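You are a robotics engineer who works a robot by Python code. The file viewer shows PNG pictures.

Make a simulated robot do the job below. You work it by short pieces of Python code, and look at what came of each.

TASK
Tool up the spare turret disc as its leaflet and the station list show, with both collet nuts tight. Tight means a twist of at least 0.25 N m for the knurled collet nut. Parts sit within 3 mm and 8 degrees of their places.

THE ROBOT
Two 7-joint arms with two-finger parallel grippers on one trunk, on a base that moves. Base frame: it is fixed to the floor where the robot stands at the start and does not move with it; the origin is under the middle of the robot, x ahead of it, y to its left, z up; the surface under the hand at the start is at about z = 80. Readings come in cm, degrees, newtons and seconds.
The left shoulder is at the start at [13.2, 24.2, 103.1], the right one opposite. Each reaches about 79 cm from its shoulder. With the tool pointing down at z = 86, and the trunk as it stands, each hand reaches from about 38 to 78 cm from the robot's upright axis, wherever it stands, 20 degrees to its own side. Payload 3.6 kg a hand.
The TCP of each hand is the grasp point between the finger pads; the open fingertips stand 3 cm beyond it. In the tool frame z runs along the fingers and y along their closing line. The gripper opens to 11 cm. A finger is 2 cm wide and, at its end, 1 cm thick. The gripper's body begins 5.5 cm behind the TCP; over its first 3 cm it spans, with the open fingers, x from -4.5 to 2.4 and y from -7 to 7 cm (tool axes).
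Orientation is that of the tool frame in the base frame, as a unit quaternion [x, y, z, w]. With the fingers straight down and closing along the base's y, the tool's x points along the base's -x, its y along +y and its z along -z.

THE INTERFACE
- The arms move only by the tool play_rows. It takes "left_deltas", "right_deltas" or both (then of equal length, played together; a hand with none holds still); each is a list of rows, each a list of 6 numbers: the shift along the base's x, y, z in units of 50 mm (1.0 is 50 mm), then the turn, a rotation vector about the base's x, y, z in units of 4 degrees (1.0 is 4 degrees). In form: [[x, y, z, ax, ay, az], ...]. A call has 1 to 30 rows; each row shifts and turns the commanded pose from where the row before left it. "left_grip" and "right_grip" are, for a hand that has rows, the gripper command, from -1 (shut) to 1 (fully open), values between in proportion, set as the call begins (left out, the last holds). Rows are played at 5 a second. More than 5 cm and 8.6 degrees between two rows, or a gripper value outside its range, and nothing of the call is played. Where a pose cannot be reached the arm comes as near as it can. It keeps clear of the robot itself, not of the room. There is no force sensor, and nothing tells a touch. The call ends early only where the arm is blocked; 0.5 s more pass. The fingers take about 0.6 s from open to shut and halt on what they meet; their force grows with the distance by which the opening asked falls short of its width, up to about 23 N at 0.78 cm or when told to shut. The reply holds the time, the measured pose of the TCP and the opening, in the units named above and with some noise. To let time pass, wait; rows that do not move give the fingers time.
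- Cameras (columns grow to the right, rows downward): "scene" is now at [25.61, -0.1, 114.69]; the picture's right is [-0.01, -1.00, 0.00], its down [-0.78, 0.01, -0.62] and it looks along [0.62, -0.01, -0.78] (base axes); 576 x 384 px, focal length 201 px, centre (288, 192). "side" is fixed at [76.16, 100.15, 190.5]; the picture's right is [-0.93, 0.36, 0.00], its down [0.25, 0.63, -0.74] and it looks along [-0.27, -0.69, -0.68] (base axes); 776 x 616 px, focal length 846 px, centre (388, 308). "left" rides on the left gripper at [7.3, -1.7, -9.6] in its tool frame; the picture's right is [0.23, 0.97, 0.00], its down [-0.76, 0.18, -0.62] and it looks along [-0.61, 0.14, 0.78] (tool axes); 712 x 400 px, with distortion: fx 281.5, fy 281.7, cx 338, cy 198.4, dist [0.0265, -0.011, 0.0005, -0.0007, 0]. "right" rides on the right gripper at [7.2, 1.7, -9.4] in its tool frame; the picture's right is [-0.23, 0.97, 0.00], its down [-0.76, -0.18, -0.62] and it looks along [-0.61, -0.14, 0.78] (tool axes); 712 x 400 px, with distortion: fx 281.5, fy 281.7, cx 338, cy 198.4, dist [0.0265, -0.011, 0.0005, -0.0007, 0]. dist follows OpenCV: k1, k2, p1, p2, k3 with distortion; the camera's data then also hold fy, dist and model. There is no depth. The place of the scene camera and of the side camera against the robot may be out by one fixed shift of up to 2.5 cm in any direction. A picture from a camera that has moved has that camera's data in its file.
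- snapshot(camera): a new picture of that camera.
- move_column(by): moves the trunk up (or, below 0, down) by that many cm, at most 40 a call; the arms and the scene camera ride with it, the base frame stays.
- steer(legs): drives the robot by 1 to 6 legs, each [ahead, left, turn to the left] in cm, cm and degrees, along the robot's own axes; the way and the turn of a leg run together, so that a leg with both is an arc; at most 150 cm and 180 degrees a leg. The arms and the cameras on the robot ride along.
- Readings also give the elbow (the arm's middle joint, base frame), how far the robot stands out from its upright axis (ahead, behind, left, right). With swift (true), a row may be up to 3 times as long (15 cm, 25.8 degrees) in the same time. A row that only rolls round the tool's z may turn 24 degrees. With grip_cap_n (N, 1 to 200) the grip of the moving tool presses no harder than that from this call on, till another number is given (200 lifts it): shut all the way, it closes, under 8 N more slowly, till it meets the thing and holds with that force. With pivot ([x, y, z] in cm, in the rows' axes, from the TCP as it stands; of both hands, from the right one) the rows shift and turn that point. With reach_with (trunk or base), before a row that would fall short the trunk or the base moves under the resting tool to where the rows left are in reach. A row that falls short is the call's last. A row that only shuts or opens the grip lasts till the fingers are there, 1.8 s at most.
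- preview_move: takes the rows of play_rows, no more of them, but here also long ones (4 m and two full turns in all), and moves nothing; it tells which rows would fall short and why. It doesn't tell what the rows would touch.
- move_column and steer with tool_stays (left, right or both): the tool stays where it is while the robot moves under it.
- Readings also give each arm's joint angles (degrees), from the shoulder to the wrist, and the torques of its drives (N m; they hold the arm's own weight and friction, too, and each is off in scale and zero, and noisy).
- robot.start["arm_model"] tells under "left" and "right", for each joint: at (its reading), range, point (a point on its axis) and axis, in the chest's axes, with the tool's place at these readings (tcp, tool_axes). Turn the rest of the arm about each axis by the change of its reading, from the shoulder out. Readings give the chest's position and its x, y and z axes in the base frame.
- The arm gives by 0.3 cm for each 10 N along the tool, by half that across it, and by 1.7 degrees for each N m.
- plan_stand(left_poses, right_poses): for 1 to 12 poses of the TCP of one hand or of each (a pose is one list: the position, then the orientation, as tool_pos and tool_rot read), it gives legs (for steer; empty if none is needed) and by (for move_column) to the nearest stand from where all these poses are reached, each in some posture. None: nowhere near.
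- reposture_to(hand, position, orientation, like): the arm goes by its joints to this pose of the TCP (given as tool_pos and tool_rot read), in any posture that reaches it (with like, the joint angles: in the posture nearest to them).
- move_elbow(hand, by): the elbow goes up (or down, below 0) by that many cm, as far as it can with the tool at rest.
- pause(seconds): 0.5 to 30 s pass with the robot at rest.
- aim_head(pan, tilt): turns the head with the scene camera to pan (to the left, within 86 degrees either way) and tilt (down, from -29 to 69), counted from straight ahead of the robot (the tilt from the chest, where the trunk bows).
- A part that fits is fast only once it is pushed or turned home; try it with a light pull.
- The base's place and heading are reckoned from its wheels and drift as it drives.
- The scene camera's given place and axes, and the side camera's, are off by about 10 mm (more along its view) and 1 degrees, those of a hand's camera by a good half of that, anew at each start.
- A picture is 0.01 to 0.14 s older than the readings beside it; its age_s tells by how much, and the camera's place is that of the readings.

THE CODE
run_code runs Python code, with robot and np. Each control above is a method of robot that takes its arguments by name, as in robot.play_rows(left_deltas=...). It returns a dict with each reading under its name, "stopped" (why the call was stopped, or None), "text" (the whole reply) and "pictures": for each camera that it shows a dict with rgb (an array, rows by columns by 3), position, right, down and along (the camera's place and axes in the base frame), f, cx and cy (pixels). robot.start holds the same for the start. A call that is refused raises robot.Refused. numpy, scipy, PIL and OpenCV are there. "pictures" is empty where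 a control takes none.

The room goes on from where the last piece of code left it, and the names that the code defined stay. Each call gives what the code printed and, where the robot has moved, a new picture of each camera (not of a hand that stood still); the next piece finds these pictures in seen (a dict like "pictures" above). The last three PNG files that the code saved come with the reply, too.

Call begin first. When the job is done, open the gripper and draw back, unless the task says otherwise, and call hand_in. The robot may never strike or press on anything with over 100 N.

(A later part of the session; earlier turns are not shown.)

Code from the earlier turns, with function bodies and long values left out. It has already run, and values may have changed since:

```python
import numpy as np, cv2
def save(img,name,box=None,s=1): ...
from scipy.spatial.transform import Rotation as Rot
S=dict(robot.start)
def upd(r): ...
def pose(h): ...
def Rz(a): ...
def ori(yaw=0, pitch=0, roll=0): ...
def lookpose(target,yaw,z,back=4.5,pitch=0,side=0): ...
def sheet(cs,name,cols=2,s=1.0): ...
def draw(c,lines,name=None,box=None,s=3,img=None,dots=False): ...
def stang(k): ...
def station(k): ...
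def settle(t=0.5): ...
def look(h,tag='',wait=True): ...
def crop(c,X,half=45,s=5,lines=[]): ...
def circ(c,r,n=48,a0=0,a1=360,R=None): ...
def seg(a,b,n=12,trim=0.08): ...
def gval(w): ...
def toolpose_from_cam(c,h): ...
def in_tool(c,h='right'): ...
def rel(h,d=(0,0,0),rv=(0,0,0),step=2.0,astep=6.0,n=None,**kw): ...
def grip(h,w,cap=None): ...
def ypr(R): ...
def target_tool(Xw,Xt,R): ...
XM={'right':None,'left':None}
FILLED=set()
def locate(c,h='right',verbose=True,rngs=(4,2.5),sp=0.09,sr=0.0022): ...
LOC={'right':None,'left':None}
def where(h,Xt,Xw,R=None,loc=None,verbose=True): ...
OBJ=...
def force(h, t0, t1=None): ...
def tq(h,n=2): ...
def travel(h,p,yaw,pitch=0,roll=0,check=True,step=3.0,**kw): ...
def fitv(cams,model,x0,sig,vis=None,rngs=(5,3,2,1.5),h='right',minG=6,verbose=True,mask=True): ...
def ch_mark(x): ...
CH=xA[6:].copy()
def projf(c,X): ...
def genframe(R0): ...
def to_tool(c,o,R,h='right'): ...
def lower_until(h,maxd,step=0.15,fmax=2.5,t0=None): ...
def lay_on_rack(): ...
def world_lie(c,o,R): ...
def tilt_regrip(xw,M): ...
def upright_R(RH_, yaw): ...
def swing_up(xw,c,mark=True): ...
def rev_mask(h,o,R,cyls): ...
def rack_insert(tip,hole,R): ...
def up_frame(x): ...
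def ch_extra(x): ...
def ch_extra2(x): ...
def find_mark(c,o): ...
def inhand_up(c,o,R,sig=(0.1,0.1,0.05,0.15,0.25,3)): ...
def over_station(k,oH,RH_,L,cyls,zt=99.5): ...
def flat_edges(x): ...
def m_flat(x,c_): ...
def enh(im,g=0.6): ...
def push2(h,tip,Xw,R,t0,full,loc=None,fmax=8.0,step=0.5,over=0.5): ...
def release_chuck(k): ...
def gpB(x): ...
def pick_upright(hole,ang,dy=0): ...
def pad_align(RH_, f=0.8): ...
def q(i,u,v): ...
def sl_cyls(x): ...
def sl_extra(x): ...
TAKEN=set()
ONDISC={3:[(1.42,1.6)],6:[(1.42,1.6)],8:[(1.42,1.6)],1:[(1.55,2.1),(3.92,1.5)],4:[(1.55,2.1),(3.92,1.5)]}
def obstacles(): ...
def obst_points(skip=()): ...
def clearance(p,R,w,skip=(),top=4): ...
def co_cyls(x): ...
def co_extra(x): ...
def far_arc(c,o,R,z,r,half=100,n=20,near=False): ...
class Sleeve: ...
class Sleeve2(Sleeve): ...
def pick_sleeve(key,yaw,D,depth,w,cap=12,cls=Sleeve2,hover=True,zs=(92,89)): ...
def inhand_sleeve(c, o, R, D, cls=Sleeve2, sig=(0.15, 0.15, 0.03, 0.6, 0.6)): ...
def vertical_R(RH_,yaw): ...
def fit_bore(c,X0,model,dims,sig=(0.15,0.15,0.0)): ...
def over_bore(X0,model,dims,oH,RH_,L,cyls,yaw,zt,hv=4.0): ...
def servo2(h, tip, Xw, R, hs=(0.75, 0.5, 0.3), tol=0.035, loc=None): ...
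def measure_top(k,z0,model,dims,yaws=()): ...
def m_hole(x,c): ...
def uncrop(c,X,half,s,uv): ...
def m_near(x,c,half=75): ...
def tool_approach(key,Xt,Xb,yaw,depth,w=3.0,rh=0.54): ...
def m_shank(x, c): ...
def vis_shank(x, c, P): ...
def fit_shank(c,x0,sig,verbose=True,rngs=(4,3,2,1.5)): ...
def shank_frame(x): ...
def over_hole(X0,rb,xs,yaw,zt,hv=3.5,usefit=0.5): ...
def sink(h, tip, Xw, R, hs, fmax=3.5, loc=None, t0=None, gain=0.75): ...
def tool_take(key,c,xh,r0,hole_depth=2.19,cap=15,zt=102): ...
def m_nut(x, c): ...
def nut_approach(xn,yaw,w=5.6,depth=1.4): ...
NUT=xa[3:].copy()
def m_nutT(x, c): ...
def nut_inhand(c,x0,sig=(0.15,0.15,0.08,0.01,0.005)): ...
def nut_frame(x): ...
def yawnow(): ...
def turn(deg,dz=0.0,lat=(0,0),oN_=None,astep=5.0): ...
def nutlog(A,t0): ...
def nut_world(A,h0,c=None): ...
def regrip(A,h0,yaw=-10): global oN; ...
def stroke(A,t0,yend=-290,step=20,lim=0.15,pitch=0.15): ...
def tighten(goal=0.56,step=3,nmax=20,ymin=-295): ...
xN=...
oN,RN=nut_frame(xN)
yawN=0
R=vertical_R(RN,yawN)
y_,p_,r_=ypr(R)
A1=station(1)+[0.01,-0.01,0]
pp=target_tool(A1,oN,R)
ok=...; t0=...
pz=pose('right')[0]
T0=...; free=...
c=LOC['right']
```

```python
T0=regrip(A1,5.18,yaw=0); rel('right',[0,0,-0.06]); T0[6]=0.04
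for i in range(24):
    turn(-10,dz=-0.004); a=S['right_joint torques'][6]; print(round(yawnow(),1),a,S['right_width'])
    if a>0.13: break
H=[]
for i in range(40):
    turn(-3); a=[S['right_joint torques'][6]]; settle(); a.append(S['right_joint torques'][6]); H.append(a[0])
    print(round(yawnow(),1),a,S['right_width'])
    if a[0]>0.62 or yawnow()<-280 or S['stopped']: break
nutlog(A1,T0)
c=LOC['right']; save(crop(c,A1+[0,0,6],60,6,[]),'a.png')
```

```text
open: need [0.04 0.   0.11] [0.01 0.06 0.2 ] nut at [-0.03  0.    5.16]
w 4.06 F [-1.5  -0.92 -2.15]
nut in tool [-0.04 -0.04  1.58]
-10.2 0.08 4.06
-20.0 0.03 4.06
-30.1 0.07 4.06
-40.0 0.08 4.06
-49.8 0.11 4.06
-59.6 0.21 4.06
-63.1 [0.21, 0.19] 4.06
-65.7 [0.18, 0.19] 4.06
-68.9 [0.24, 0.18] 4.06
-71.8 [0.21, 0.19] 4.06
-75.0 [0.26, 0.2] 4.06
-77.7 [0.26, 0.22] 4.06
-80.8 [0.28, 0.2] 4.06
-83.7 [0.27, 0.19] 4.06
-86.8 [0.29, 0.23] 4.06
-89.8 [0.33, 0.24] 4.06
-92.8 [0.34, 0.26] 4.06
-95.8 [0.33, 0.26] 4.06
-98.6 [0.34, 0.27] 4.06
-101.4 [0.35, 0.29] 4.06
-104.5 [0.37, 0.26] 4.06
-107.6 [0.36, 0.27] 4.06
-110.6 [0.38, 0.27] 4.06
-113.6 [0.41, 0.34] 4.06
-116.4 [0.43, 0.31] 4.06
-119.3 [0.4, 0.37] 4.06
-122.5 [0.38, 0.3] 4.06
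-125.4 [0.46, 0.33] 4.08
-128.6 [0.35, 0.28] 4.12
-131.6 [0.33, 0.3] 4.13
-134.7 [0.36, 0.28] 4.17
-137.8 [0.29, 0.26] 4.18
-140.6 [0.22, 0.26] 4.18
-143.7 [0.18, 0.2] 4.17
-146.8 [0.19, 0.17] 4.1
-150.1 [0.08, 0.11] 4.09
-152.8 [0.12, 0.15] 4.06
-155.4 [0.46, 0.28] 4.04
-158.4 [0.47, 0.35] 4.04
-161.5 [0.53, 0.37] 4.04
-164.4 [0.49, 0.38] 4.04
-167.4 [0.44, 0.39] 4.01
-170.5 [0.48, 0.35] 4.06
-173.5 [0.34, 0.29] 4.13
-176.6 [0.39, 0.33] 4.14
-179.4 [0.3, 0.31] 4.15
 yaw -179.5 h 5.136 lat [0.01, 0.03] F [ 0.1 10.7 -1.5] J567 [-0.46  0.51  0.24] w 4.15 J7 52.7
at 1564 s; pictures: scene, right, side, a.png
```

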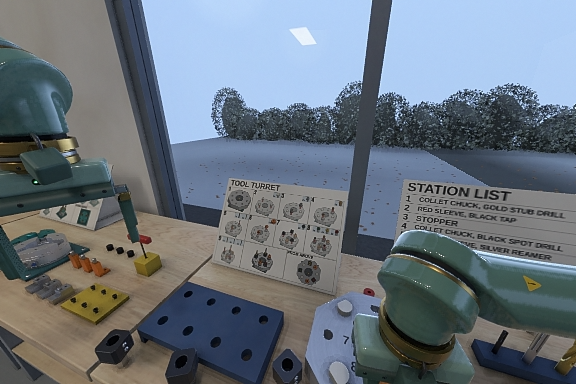

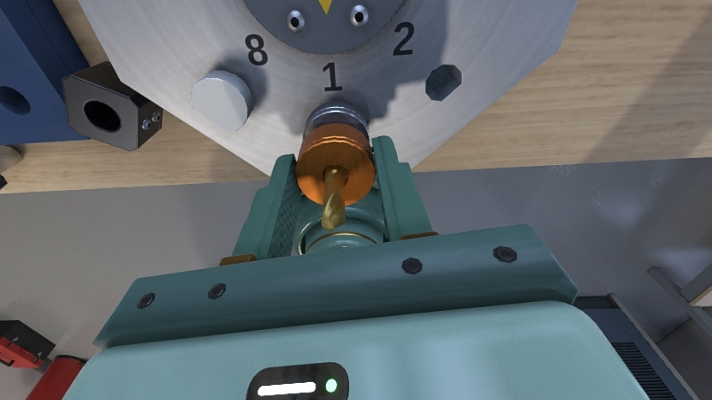

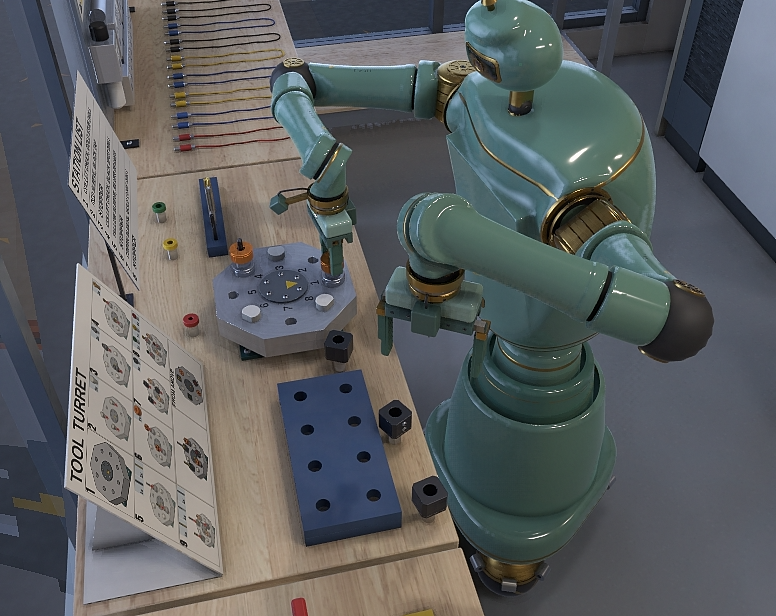

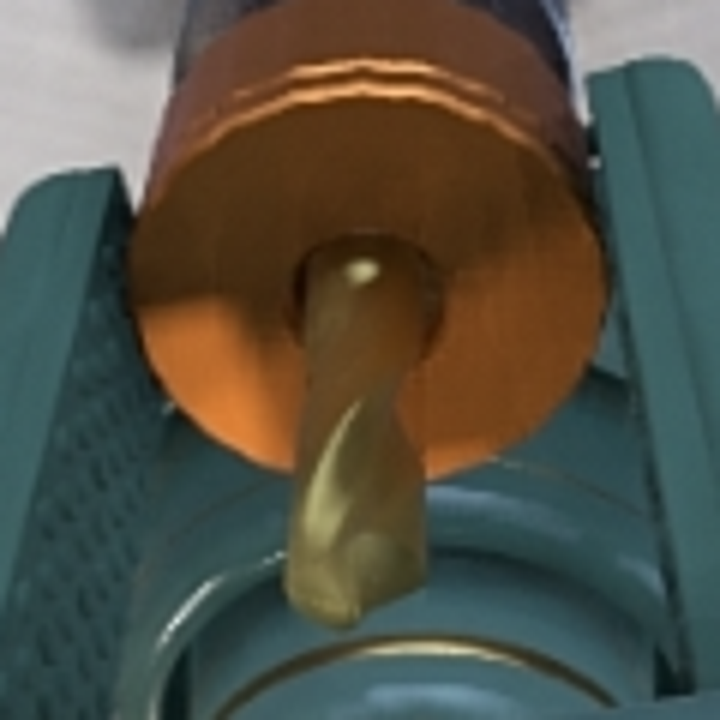

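```python
rel('right',[0,0,0.03]); grip('right',5.8); XM['right']=None
ONDISC[1]=[(1.55,2.1),(3.3,1.5),(5.16,2.1),(8.9,0.5)]
rel('right',[0,0,105-pose('right')[0][2]],step=1.0,grip=gval(7))
print(OBJ['b1'],OBJ['b2'],OBJ['b3'],[round(stang(k),1) for k in (2,5,7)])
b1=np.array(OBJ['b1'][:3])
travel('right',[b1[0],b1[1]+1,105],-150)
CB=[]
for yaw in (-127,-217):
    p,R_=lookpose(b1,yaw,97,0.0); print(clearance(p,R_,7,('b1',)))
    travel('right',[p[0],p[1],103],yaw); rel('right',[0,0,-6]); CB.append(look('right')); rel('right',[0,0,6])
sheet([crop(c,b1-[0,0,2],70,5,[]) for c in CB],'a.png')
```

```text
[  45.52    1.59   87.01 -126.87] [ 42.33  20.15  87.08 110.54] [ 43.09  35.4   87.22 -82.64] [np.float64(217.0), np.float64(352.0), np.float64(442.0)]
right t 1569.6 pos [ 45.45   2.23 104.89] ypr [-149.7   -0.     0.4] w 6.96 J [121.4, -1.3, -87.9, 80.9, -111.1, 116.3, 14.5] stop None
[(6.57, 'disc', 'tip+'), (6.86, 'st8_0', 'tip+'), (10.23, 'hub', 'tip+'), (11.0, 'st1_3', 'body')]
right t 1570.8 pos [ 45.53   1.6  103.13] ypr [-127.3    0.    -0.3] w 6.96 J [118.6, 0.1, -88.9, 83.0, -111.5, 113.7, -6.3] stop None
[(5.99, 'st8_0', 'tip+'), (6.67, 'disc', 'tip+'), (8.57, 'st1_2', 'fing+'), (9.47, 'st1_3', 'body')]
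right t 1576.4 pos [ 45.51   1.88 103.17] ypr [143.   -0.    0.1] w 6.96 J [114.1, -0.6, -82.5, 82.9, -121.7, 122.3, 80.2] stop None
at 1579 s; pictures: scene, right, side, a.png
```

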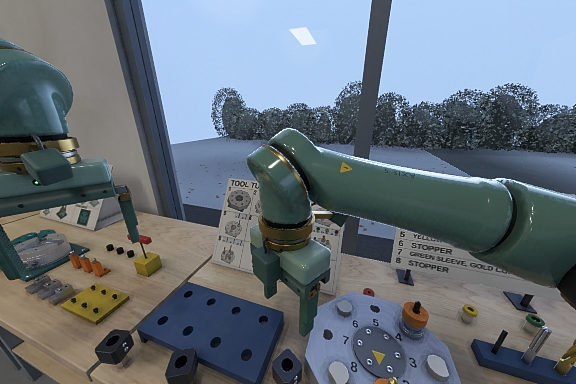

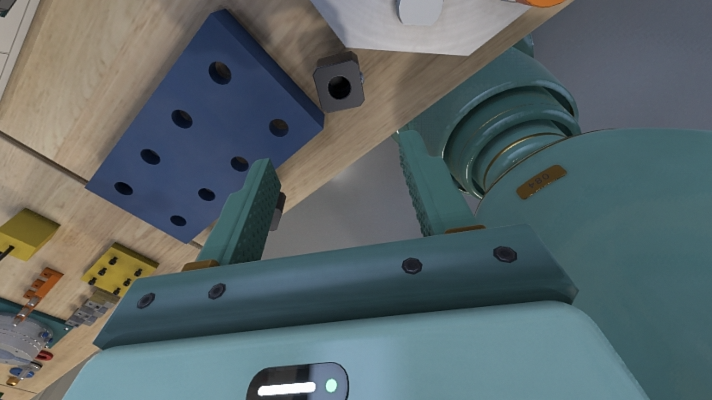

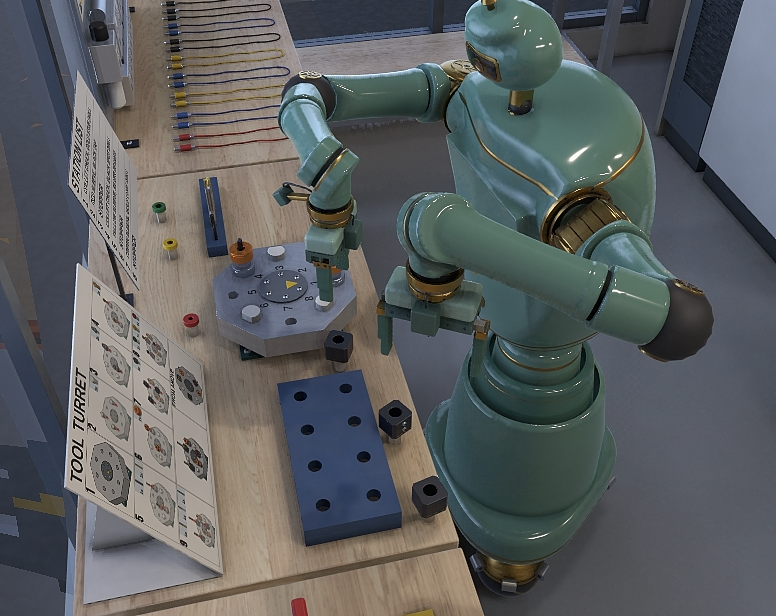

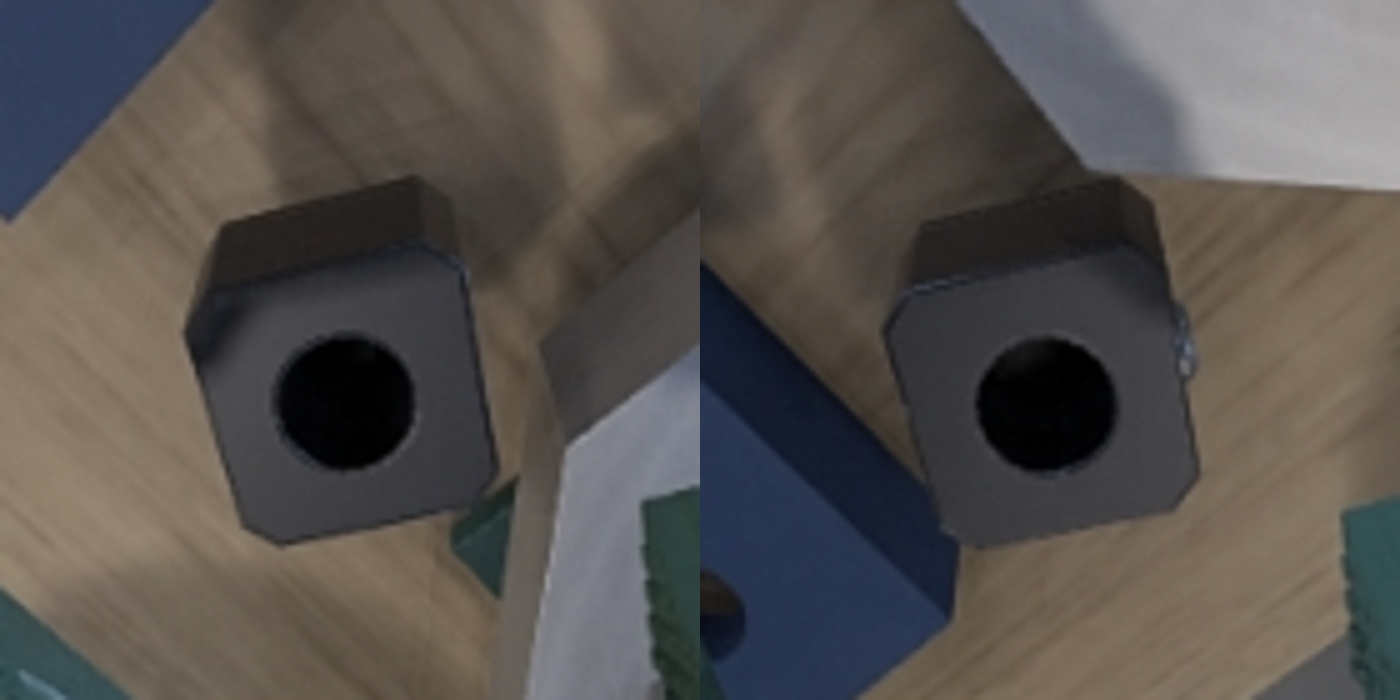

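```python
def m_blk(x,c):
    # top centre, ang, tilt y, tilt x, half width, bore r, height, corner cut
    o,Rm=up_frame(x); return blk_lines(o,Rm,x[6:],c)
def blk_lines(o,Rm,D,c):
    a,rb,H,k=D; out=[]; cam=Rm.T@(np.array(c['position'])-o); W=lambda P:np.array(P)@Rm.T+o
    for q in range(4):
        Q=Rz(90*q).as_matrix()
        out.append(W(seg(Q@[a,-a+k+0.1,0],Q@[a,a-k-0.1,0],14)))
    out.append(W(circ([0,0,0],rb,32)))
    q=int(np.argmax([cam@(Rz(90*q).as_matrix()@[1,0,0]) for q in range(4)])); Q=Rz(90*q).as_matrix()
    out.append(W(seg(Q@[a,-a+k+0.1,-H],Q@[a,a-k-0.1,-H],14)))
    return out
x=fitv(CB,m_blk,np.r_[OBJ['b1'],0,0,2.07,1.016,3.5,0.42],[0.3,0.3,0.2,3,0,0,0.1,0.1,0.8],rngs=(5,3,2,1.5),minG=4)
XB1=x.copy()
sheet([draw(c,[(l,(255,0,0)) for l in m_blk(x,c)],None,np.r_[projf(c,x[:3])-[55,65],projf(c,x[:3])+[55,45]],7,dots=True) for c in CB],'a.png')
for yaw in (-217,-37): print(yaw,clearance([x[0],x[1],x[2]-1.7+3],ori(yaw),5.6,('b1',)))
```

```text
fit [45.527, 1.64, 87.248, -126.446, 0.0, 0.0, 2.035, 1.013, 3.488, 0.42] n [96, 98] mad 0.226
-217 [(1.15, 'disc', 'fing+'), (3.07, 'st8_0', 'fing+'), (5.82, 'st1_2', 'body'), (7.06, 'st1_1', 'body')]
-37 [(1.15, 'disc', 'fing-'), (3.07, 'st8_0', 'fing-'), (5.25, 'st1_2', 'body'), (6.55, 'st1_1', 'body')]
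at 1579 s; pictures: a.png
```

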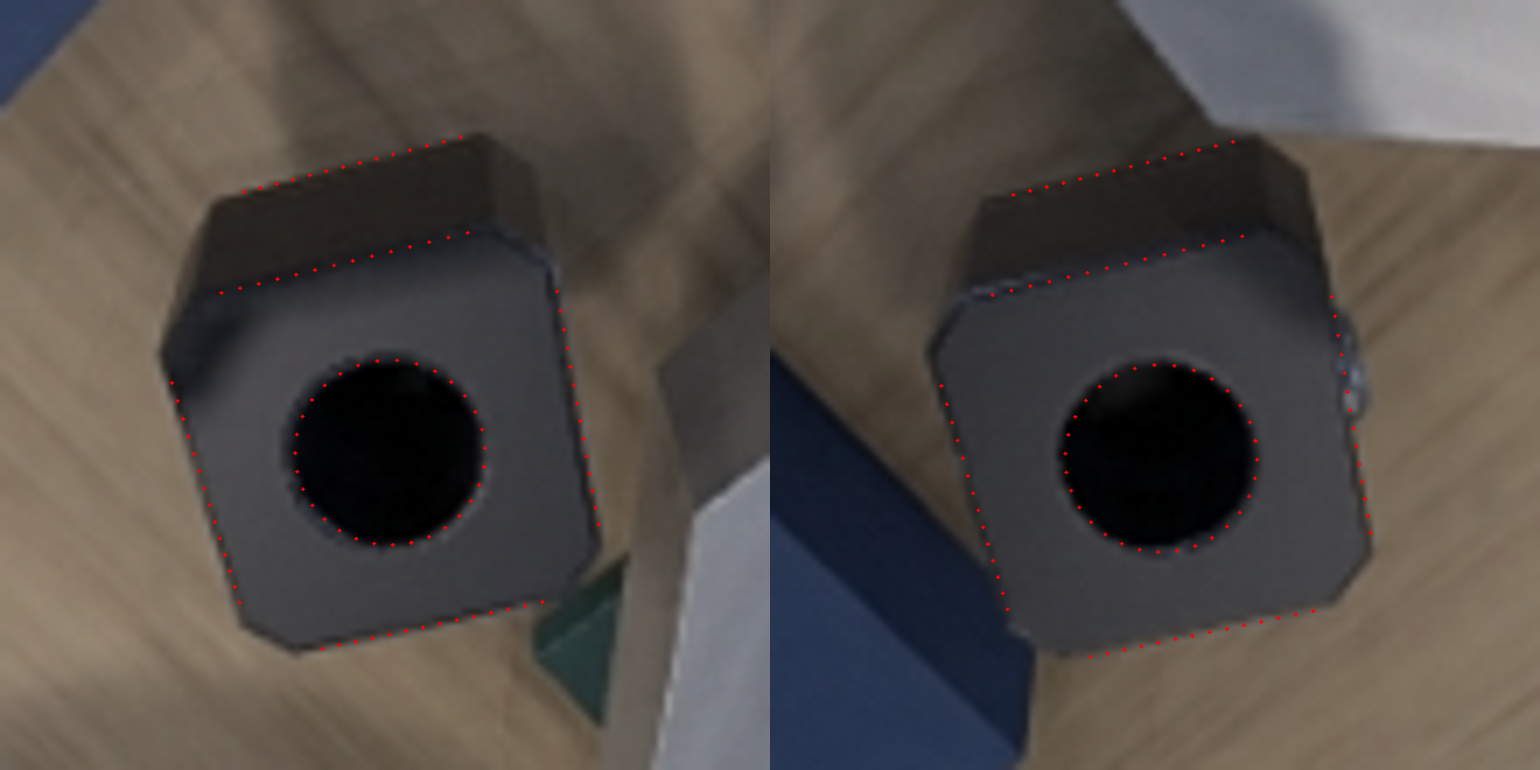

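```python
def blk_approach(x0,yaw,w=5.8,depth=1.8,useloc=False,dzs=(6,3.2,1.5,0)):
    x=np.array(x0,float); ztop=x[2]; rel_=round((x[3]-yaw)/90)*90
    if not travel('right',[x[0],x[1],max(pose('right')[0][2],99)],yaw,grip=gval(w)): return
    cs=[]; c=look('right'); x=fitv([c],m_blk,x,[0.5,0.5,0,4],rngs=(5,3,2,1.5),minG=4,verbose=False)
    for dz in dzs:
        R=ori(x[3]-rel_); pe,Re=toolpose_from_cam(c,'right'); rv=np.degrees((R*Re.inv()).as_rotvec())
        rel('right',np.r_[x[:2],ztop-depth+3+dz]-pe,rv if (dz>1 and np.linalg.norm(rv)>0.25) else (0,0,0),step=0.7 if dz<5 else 1.5)
        c=look('right'); cs.append(c); x=fitv([c],m_blk,x,[0.3,0.3,0,2],rngs=(3,2,1.5),minG=4,verbose=False)
        print(dz,x[:4],to_tool(c,*up_frame(x))[0])
    return cs,x
BLK=np.array([2.06,1.016,3.5,0.42])
cs,x=blk_approach(np.r_[XB1[:2],87.05,XB1[3:6],BLK],-216.5)
xa=fitv(cs,m_blk,x,[0.3,0.3,0.3,2,0,0,0.1,0.1,0.5],rngs=(3,2,1.5),minG=4)
xb=fitv([locate(c,verbose=False) for c in cs],m_blk,x,[0.3,0.3,0.3,2,0,0,0.1,0.1,0.5],rngs=(3,2,1.5),minG=4)
c=cs[-1]; save(draw(c,[(l,(255,0,0)) for l in m_blk(x,c)],None,(265,85,410,230),6,dots=True),'a.png')
```

```text
right t 1579.6 pos [ 45.48   1.72 102.93] ypr [143.5  -0.    0.1] w 5.78 J [113.8, -0.4, -82.2, 83.3, -122.3, 122.7, 79.5] stop None
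6 [  45.47    1.75   87.05 -126.59] [-0.06 -0.22  7.24]
3.2 [  45.45    1.61   87.05 -126.36] [0.11 0.12 4.41]
1.5 [  45.48    1.66   87.05 -126.88] [ 0.07 -0.05  2.76]
0 [  45.51    1.68   87.05 -126.57] [0.   0.02 1.17]
fit [45.37, 1.836, 86.73, -126.795, 0.0, 0.0, 2.097, 1.064, 3.56, 0.42] n [100, 83, 100, 87] mad 0.296
fit [45.511, 1.517, 87.134, -126.854, 0.0, 0.0, 2.086, 1.027, 3.254, 0.42] n [98, 96, 95, 92] mad 0.174
at 1587 s; pictures: scene, right, side, a.png
```

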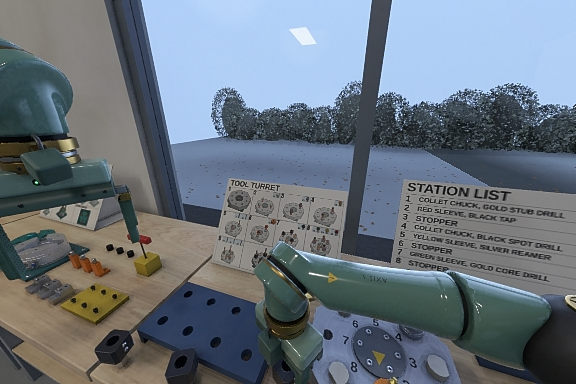

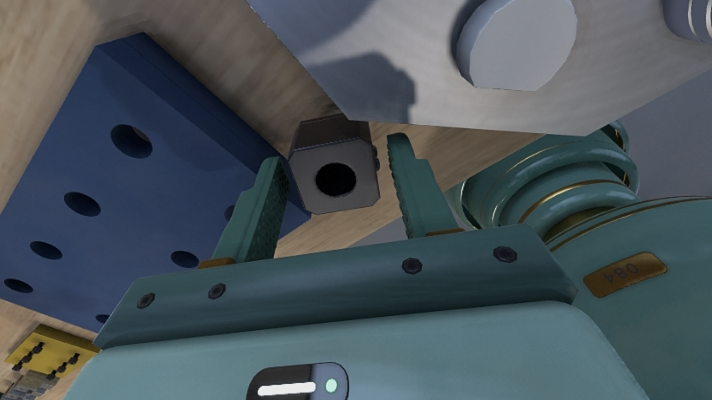

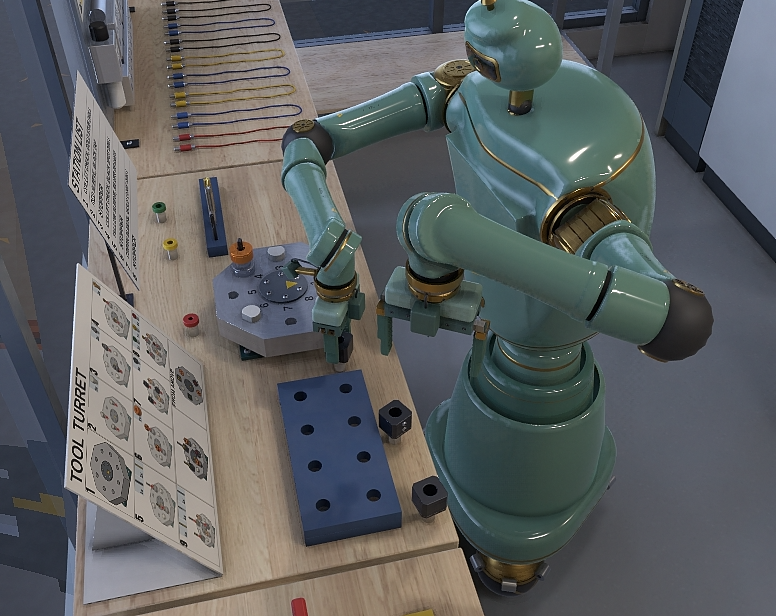

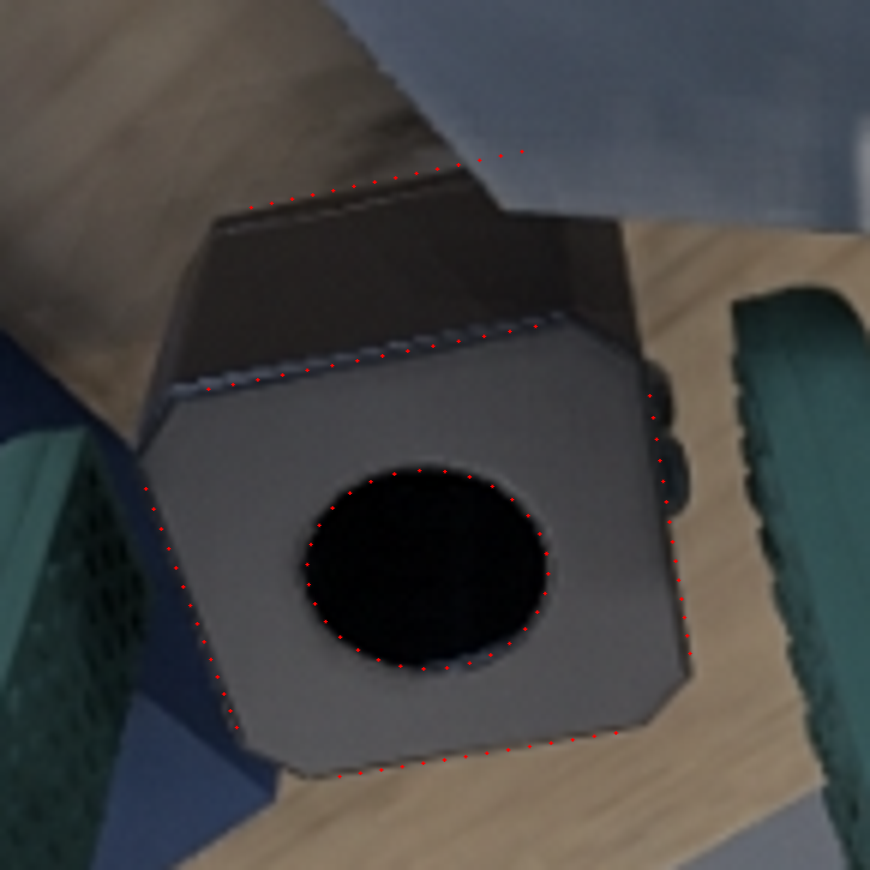

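```python
BLK=np.array([2.075,1.025,3.3,0.42])
x[6:]=BLK; x=fitv([c],m_blk,x,[0.3,0.3,0.1,2],rngs=(3,2,1.5),minG=4)
oB,RB=to_tool(c,*up_frame(x)); print(oB,RB)
t0=tq('right'); print('w',grip('right',0,cap=200)); TAKEN.add('b1')
rel('right',[0,0,1.5],step=0.4); settle(); print('F',force('right',t0,tq('right')),S['right_width'])
def blk_inhand(c,o,Rm,sig=(0.15,0.15,0.1,0.6,0.6,2)):
    fr=genframe(Rm); mm=lambda x,c_: blk_lines(*fr(x),BLK,c_); ct=in_tool(c)
    def vis(x,c_,P):
        u=projf(c_,P); lim=projf(c_,np.array([1.05,S['right_width']/2,3.0])); 
        return ~((u[:,1]>lim[1]-3)&(np.abs(P[:,1])>1.95)&(np.abs(P[:,0])<1.9))
    x=fitv([ct],mm,np.r_[o,0,0,0],sig,vis,rngs=(3,2,1.5),mask=False,minG=4)
    return (*fr(x),draw(ct,[(l,(255,0,0)) for l in mm(x,ct)],None,(275,95,400,225),6,dots=True))
c=look('right'); o1,R1,im1=blk_inhand(c,oB,RB)
rel('right',[0,0,8],step=1.0); c=look('right'); o2,R2,im2=blk_inhand(c,o1,R1)
print(o1,R1,o2,R2)
sheet([im1,im2],'a.png')
```

```text
fit [45.553, 1.661, 87.077, -126.605, 0.0, 0.0, 2.075, 1.025, 3.3, 0.42] n [95] mad 0.18
[0.05 0.01 1.15] [[-0.  1.  0.]
 [ 1.  0.  0.]
 [ 0.  0. -1.]]
w 4.18
F [-0.42 -1.92 -4.45] 4.18
fit [0.084, -0.015, 1.082, -0.712, 0.268, -0.129] n [74] mad 0.117
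fit [0.099, -0.008, 1.053, -0.029, 0.053, -0.07] n [73] mad 0.097
[ 0.08 -0.01  1.08] [[-0.01  1.    0.02]
 [ 1.    0.01  0.01]
 [ 0.01  0.02 -1.  ]] [ 0.1  -0.01  1.05] [[-0.01  1.    0.02]
 [ 1.    0.01  0.01]
 [ 0.01  0.02 -1.  ]]
at 1594 s; pictures: scene, right, side, a.png
```

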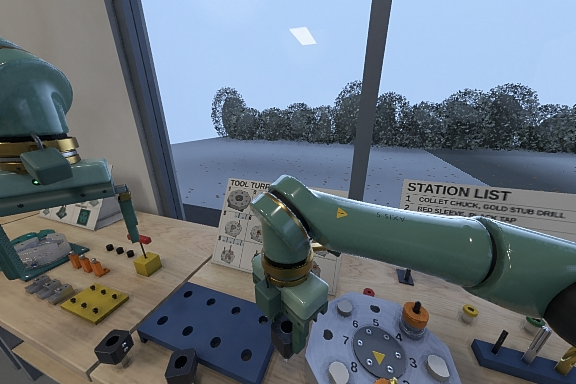

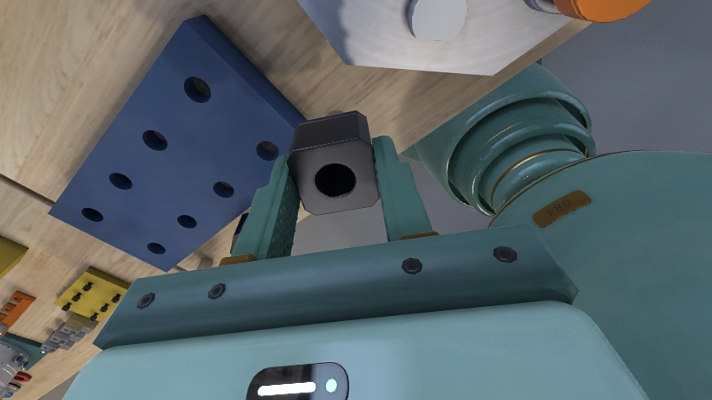

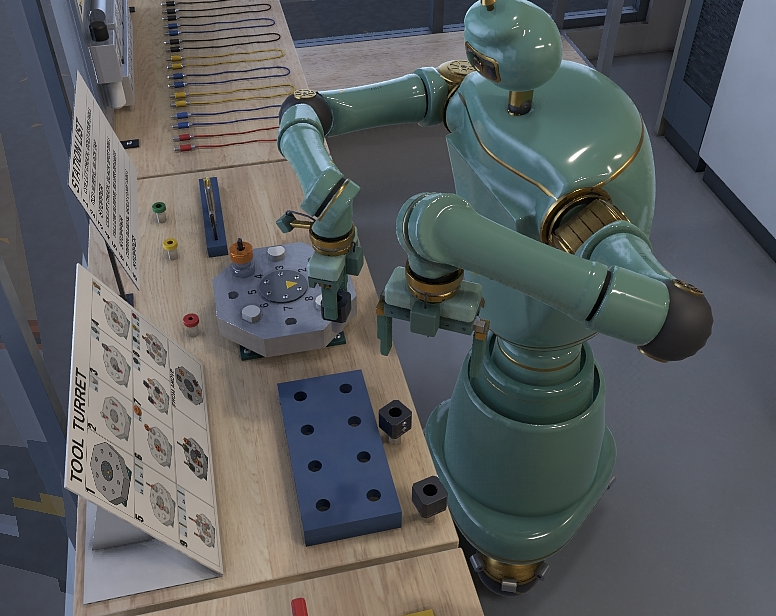

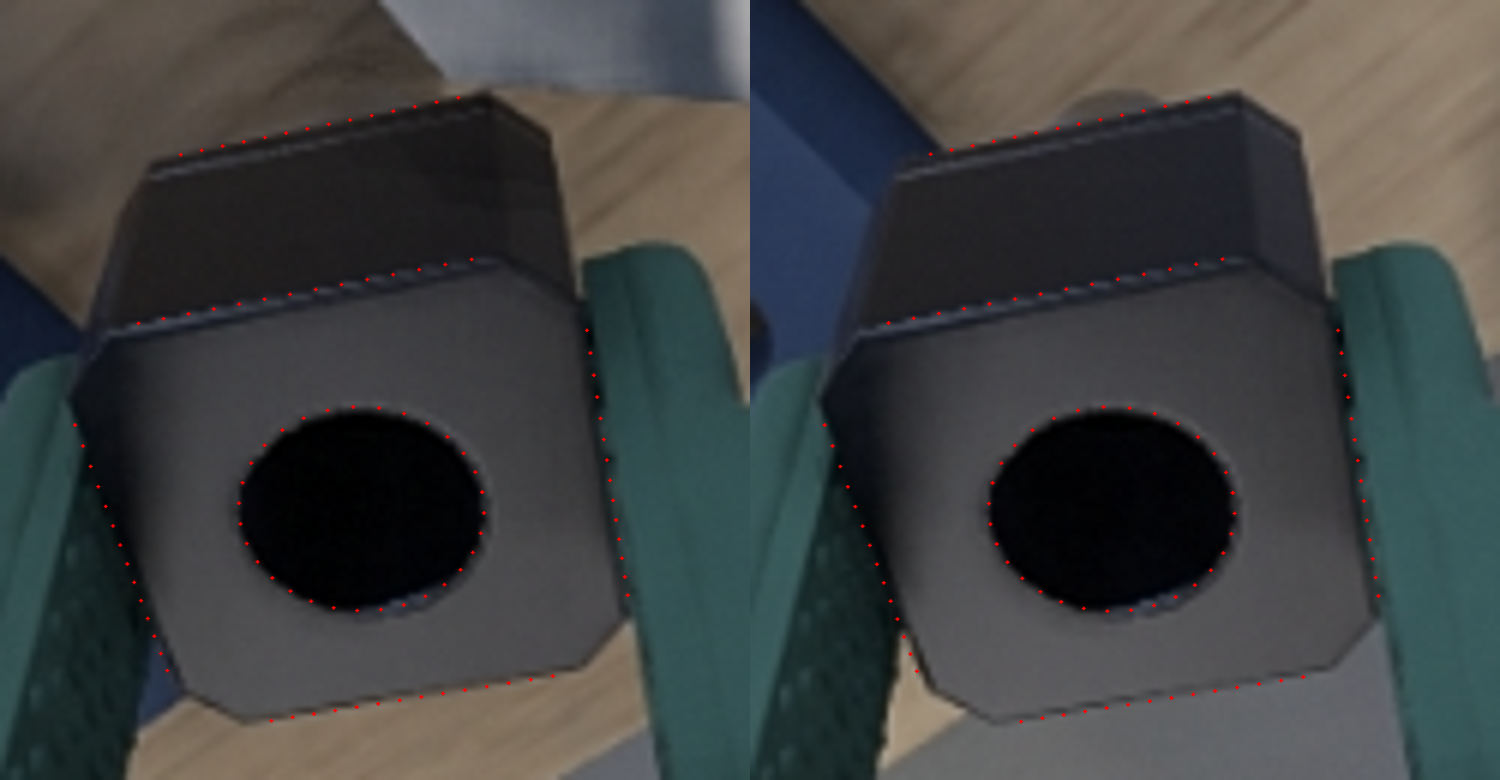

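```python
print(CH)
def blk_tip(c,o,Rm,L=7.1,r=0.965,half=30):
    b=o-Rm[:,2]*(L-0.12); ct=in_tool(c)
    def mm(x,c_):
        v=np.array(c_['position'])[:2]-x[:2]; a=np.arctan2(v[1],v[0]); t=a+np.radians(np.linspace(-half-12,half-12,12))
        return [np.c_[x[0]+r*np.cos(t),x[1]+r*np.sin(t),np.full(12,x[2])]]
    x=fitv([ct],mm,b,[0.2,0.05],rngs=(2.5,1.5),mask=False,minG=3); print('pred',b,'seen',x)
    return x,draw(ct,[(l,(255,0,0)) for l in mm(x,ct)],None,(310,98,360,128),14,dots=True)
xt,im=blk_tip(c,oB,RB); save(im,'a.png')
```

```text
[3.61 0.97 1.55 2.08 3.92 1.51 0.31 0.19 1.37]
fit [-0.014, -0.04, 8.125] n [12] mad 0.052
pred [0.01 0.01 8.13] seen [-0.01 -0.04  8.13]
at 1594 s; pictures: a.png
```

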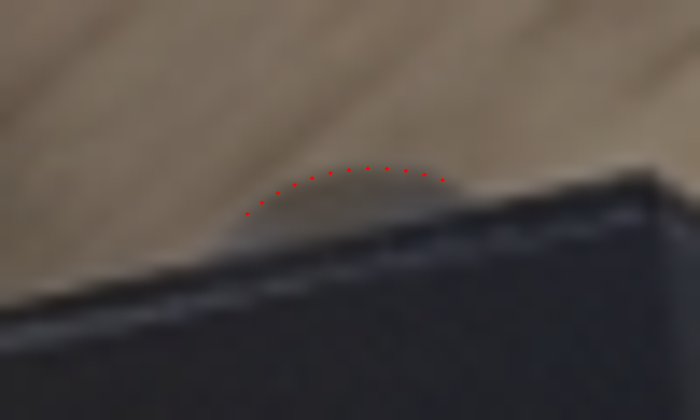

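```python
def blk_frame(top,bot,xdir):
    u=np.array(top,float)-bot; u/=np.linalg.norm(u); xa=np.array(xdir,float)-u*(u@xdir); xa/=np.linalg.norm(xa)
    return np.array(top,float),np.c_[xa,np.cross(u,xa),u]
def blk_over(k,oH,RH_,zt=105,L=7.1):
    R=Rot.from_matrix(Rz(stang(k)).as_matrix()@RH_.T); tip=oH-RH_[:,2]*L; y_,p_,r_=ypr(R)
    XM['right']=rev_mask('right',oH,RH_,[(-3.5,0,2.75),(-L,-3.5,1.05)])
    pp=target_tool(station(k),tip,R); print('yaw',y_,clearance(pp-[0,0,3.6],R,5.6,()))
    pp[2]=zt; p0=pose('right')[0]; rel('right',[0,0,zt-p0[2]])
    if not travel('right',pp,y_,p_,r_,step=2.5): return None
    e,rv=where('right',tip,station(k)+[0,0,4.5],R); rel('right',e-np.cross(np.radians(rv),R.apply(tip)),rv,step=1.0)
    e,rv=where('right',tip,station(k)+[0,0,2.2],R); rr=rv if np.linalg.norm(rv)>0.3 else np.zeros(3); rel('right',e*[0.8,0.8,1]-np.cross(np.radians(rr),R.apply(tip)),rr,step=0.7)
    e,rv=where('right',tip,station(k)+[0,0,1.3],R); rel('right',e*[0.8,0.8,1],step=0.5)
    return tip,R
oH,RH_=blk_frame([0.06,-0.01,1.13],np.array([0.02,-0.02,8.23]),np.array([-0.007,1,0]))
tip,R=blk_over(5,oH,RH_)
c=look('right'); o3,R3,im1=blk_inhand(c,o2,R2); xt,im2=blk_tip(c,oH,RH_)
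sheet([im1,im2],'a.png')
```

```text
yaw -97.56575542019091 [(1.48, 'hub', 'tip-'), (1.62, 'disc', 'tip-'), (2.67, 'st4_3', 'body'), (3.24, 'st4_2', 'fing-')]
right t 1599.2 pos [ 59.67 -15.79 105.01] ypr [-97.7  -0.6  -0. ] w 4.18 J [124.5, 16.9, -102.1, 67.0, -105.6, 113.2, -70.7] stop None
  need [0.075, 0.058, -4.792] rot [-0.42 -0.24  0.13] tq [20.51, 0.71, 10.3, -2.31, -0.02, -0.06, 0.0]
  need [0.182, 0.137, -2.335] rot [ 0.13 -0.21  0.18] tq [21.14, 0.51, 10.98, -1.73, -0.07, -0.02, 0.07]
  need [-0.061, 0.12, -0.882] rot [ 0.07  0.19 -0.36] tq [20.79, 0.82, 10.99, -1.52, -0.06, 0.0, 0.03]
fit [-0.022, -0.034, 1.194, 1.299, 0.024, -0.139] n [74] mad 0.097
fit [0.005, -0.043, 8.11] n [12] mad 0.051
pred [ 0.02 -0.02  8.11] seen [ 0.   -0.04  8.11]
at 1605 s; pictures: scene, right, side, a.png
```

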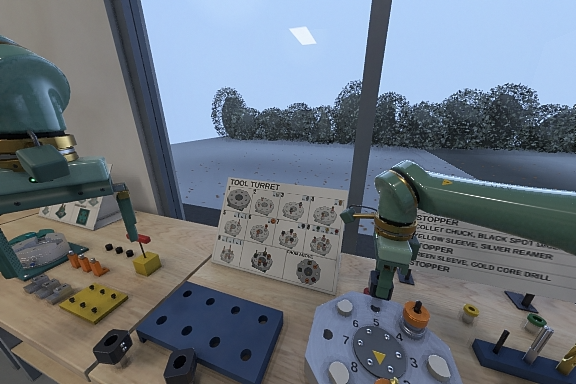

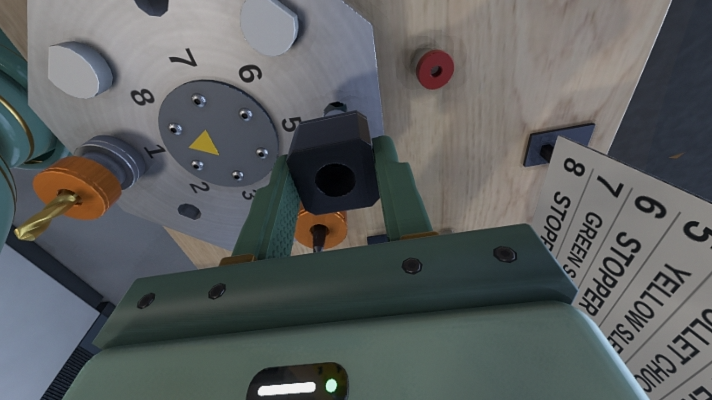

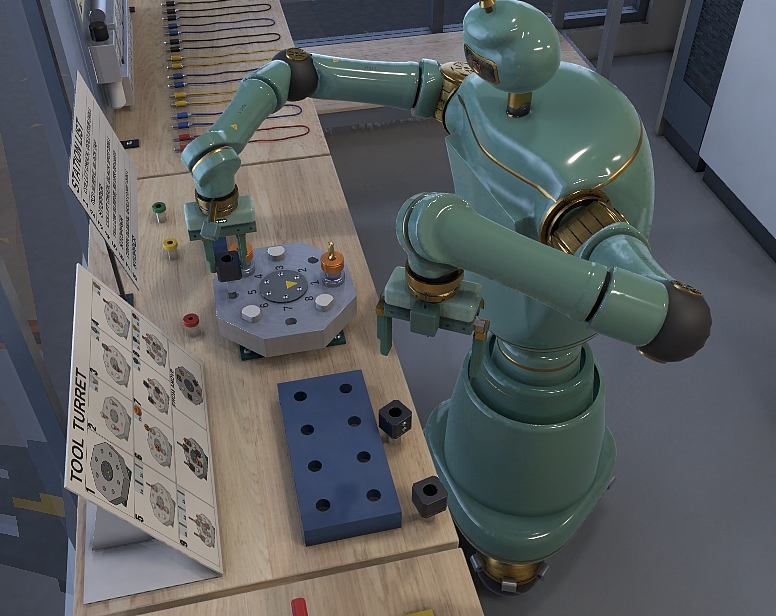

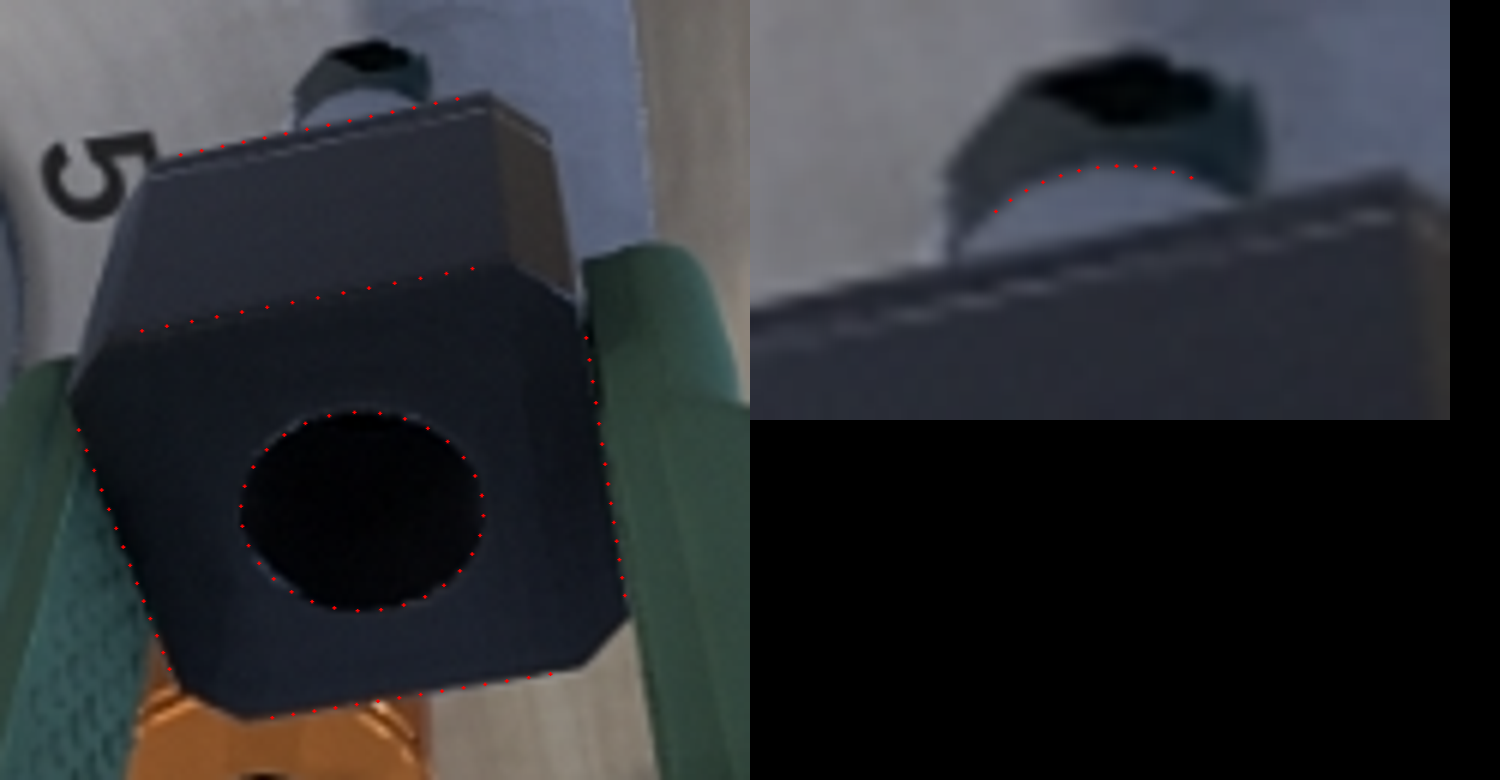

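```python
tip=tip+[0,-0.015,0]
ok,t0,e=sink('right',tip,station(5),R,(0.9,0.6,0.35,0.15,0.0,-0.2,-0.45,-0.7),gain=0.65)
if ok:
    d,cmd=push2('right',tip,station(5),R,t0,3.6,fmax=9.0,step=0.5,over=0.6)
c=LOC['right']; save(crop(c,station(5)+[0,0,2],70,5,[]),'a.png')
```

```text
h 1.02 lat [0.025, -0.036] F [-0.8 -0.8  0.5] rot [ 0.04  0.18 -0.32]
  h 0.46 lat [-0.031, -0.063] F [ 0.8 -0.7 -0.4] rot [ 0.04  0.15 -0.37]
  h 0.34 lat [-0.138, 0.03] F [ 1.5  0.1 -0.6] rot [ 0.04  0.19 -0.35]
  h 0.19 lat [0.039, 0.07] F [-0.4 -1.9  0.6] rot [ 0.04  0.17 -0.34]
  h -0.04 lat [-0.025, -0.045] F [ 2.5  1.1 -0.9] rot [ 0.02  0.14 -0.34]
  h -0.15 lat [-0.031, -0.034] F [ 0.9 -0.1 -0.1] rot [ 0.01  0.22 -0.36]
  h -0.48 lat [-0.009, -0.039] F [1.4 0.7 0.4] rot [ 0.06  0.3  -0.38]
  h -0.77 lat [-0.009, -0.036] F [ 2.1  0.9 -0. ] rot [ 0.07  0.28 -0.38]
  cmd 1.27 depth 1.24 lat [-0.021, -0.033] F [ 1.1 -0.8  0. ] rot [ 0.08  0.23 -0.38]
  cmd 1.77 depth 1.8 lat [-0.02, -0.038] F [ 1.8 -0.2 -0.8] rot [ 0.14  0.28 -0.37]
  cmd 2.27 depth 2.28 lat [-0.026, -0.045] F [ 2.1  0.6 -0.1] rot [ 0.18  0.37 -0.41]
  cmd 2.77 depth 2.69 lat [-0.026, -0.034] F [ 3.4  0.4 -1.2] rot [ 0.05  0.49 -0.39]
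  cmd 3.27 depth 2.95 lat [-0.036, -0.043] F [5.4 4.  4. ] rot [ 0.03  0.51 -0.46]
  cmd 3.5 depth 3.3 lat [-0.043, -0.048] F [4.9 1.3 1.8] rot [ 0.11  0.51 -0.42]
  cmd 3.65 depth 3.54 lat [-0.036, -0.049] F [ 1.2 -0.8 -0. ] rot [ 0.08  0.33 -0.41]
  cmd 3.8 depth 3.65 lat [-0.043, -0.044] F [ 3.6 -0.   1.3] rot [ 0.13  0.49 -0.37]
  cmd 3.95 depth 3.69 lat [-0.026, -0.038] F [3.1 0.5 2.8] rot [ 0.18  0.31 -0.39]
  cmd 4.1 depth 3.7 lat [-0.017, -0.036] F [ 3.4 -0.7  9.1] rot [ 0.17  0.22 -0.38]
at 1637 s; pictures: scene, right, side, a.png
```

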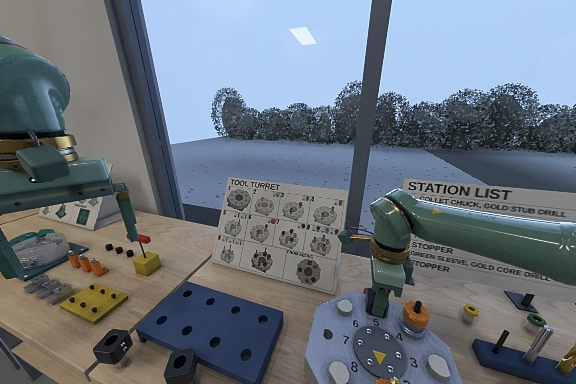

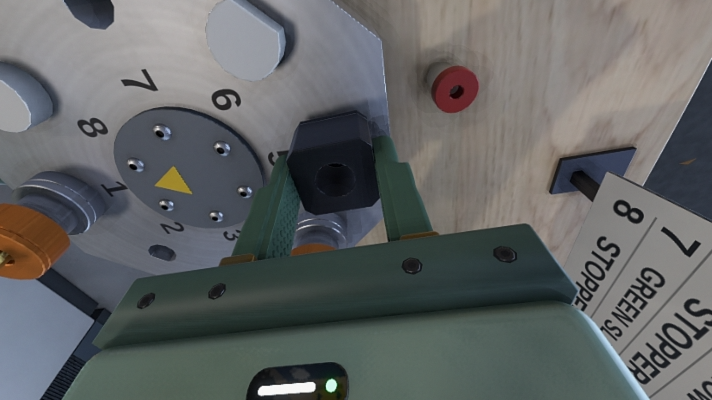

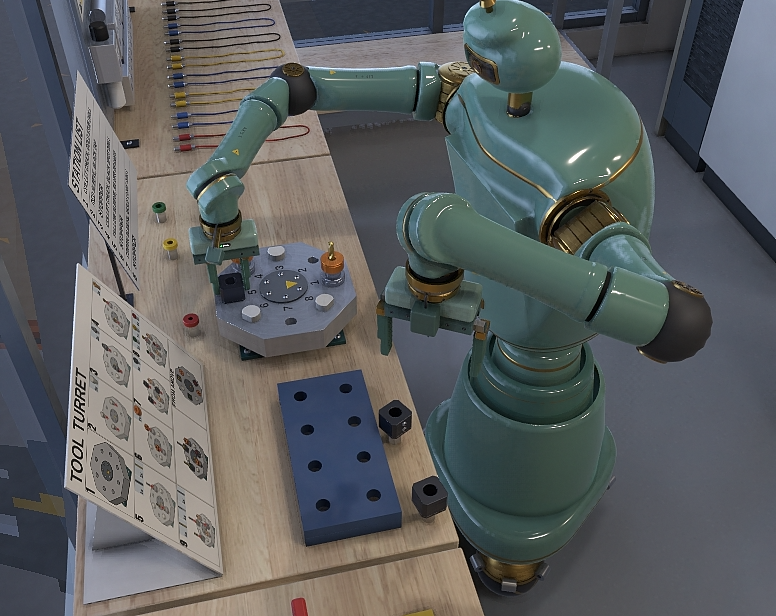

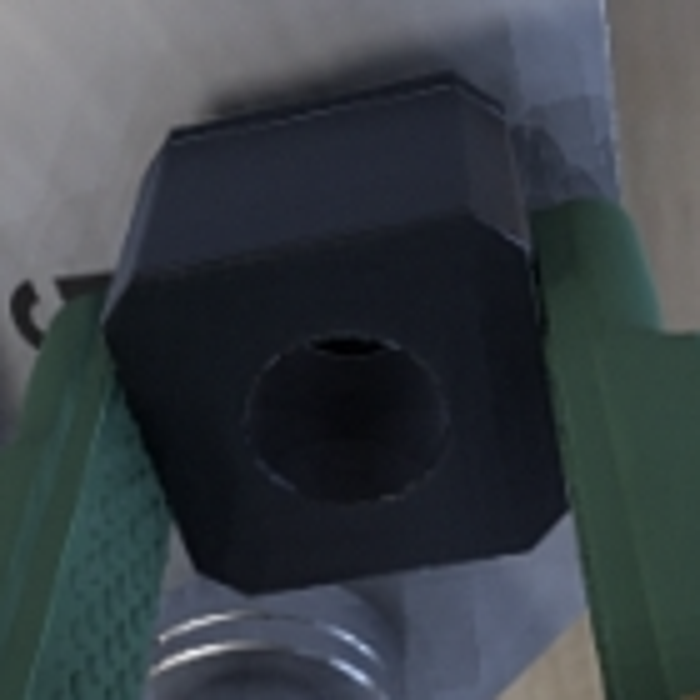

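```python
def blk_release(k):
    rel('right',[0,0,0.35]); grip('right',5.8); XM['right']=None; FILLED.add(k)
    rel('right',[0,0,4.0],step=1.0); c=locate(look('right'),verbose=False)
    x=fitv([c],m_blk,np.r_[station(k)+[0,0,3.4],stang(k),0,0,BLK],[0.1,0.1,0.3,3],rngs=(3,2,1.5),minG=4); print('top',x[:3]-station(k),'turned',x[3]-stang(k))
    ONDISC[k]=[(3.45,2.7)]; OBJ['top%d'%k]=np.r_[x[:4]]
    return draw(c,[(l,(255,0,0)) for l in m_blk(x,c)],None,np.r_[projf(c,x[:3])-[50,60],projf(c,x[:3])+[50,40]],7,dots=True)
im=blk_release(5); save(im,'a.png')
rel('right',[0,0,106-pose('right')[0][2]])
travel('right',[50,-25,106],-110)
r_=upd(robot.steer(legs=[[2.6,25,0]])); print(r_['stopped'],S['robot x, y, heading'],pose('right')[0],pose('left')[0])
```

```text
fit [59.676, -15.617, 90.769, 352.717, 0.0, 0.0, 2.075, 1.025, 3.3, 0.42] n [100] mad 0.114
top [ 0.01 -0.    3.34] turned 0.684435720200554
right t 1644.0 pos [ 49.78 -24.93 106.16] ypr [-110.1   -0.2    0.3] w 5.75 J [130.5, 41.8, -99.5, 101.2, -107.3, 116.1, -49.7] stop None
None [1.89, 18.79, 0.4] [ 52.16  -0.31 106.02] [ 44.13  55.29 111.91]
at 1646 s; pictures: scene, right, left, side, a.png
```

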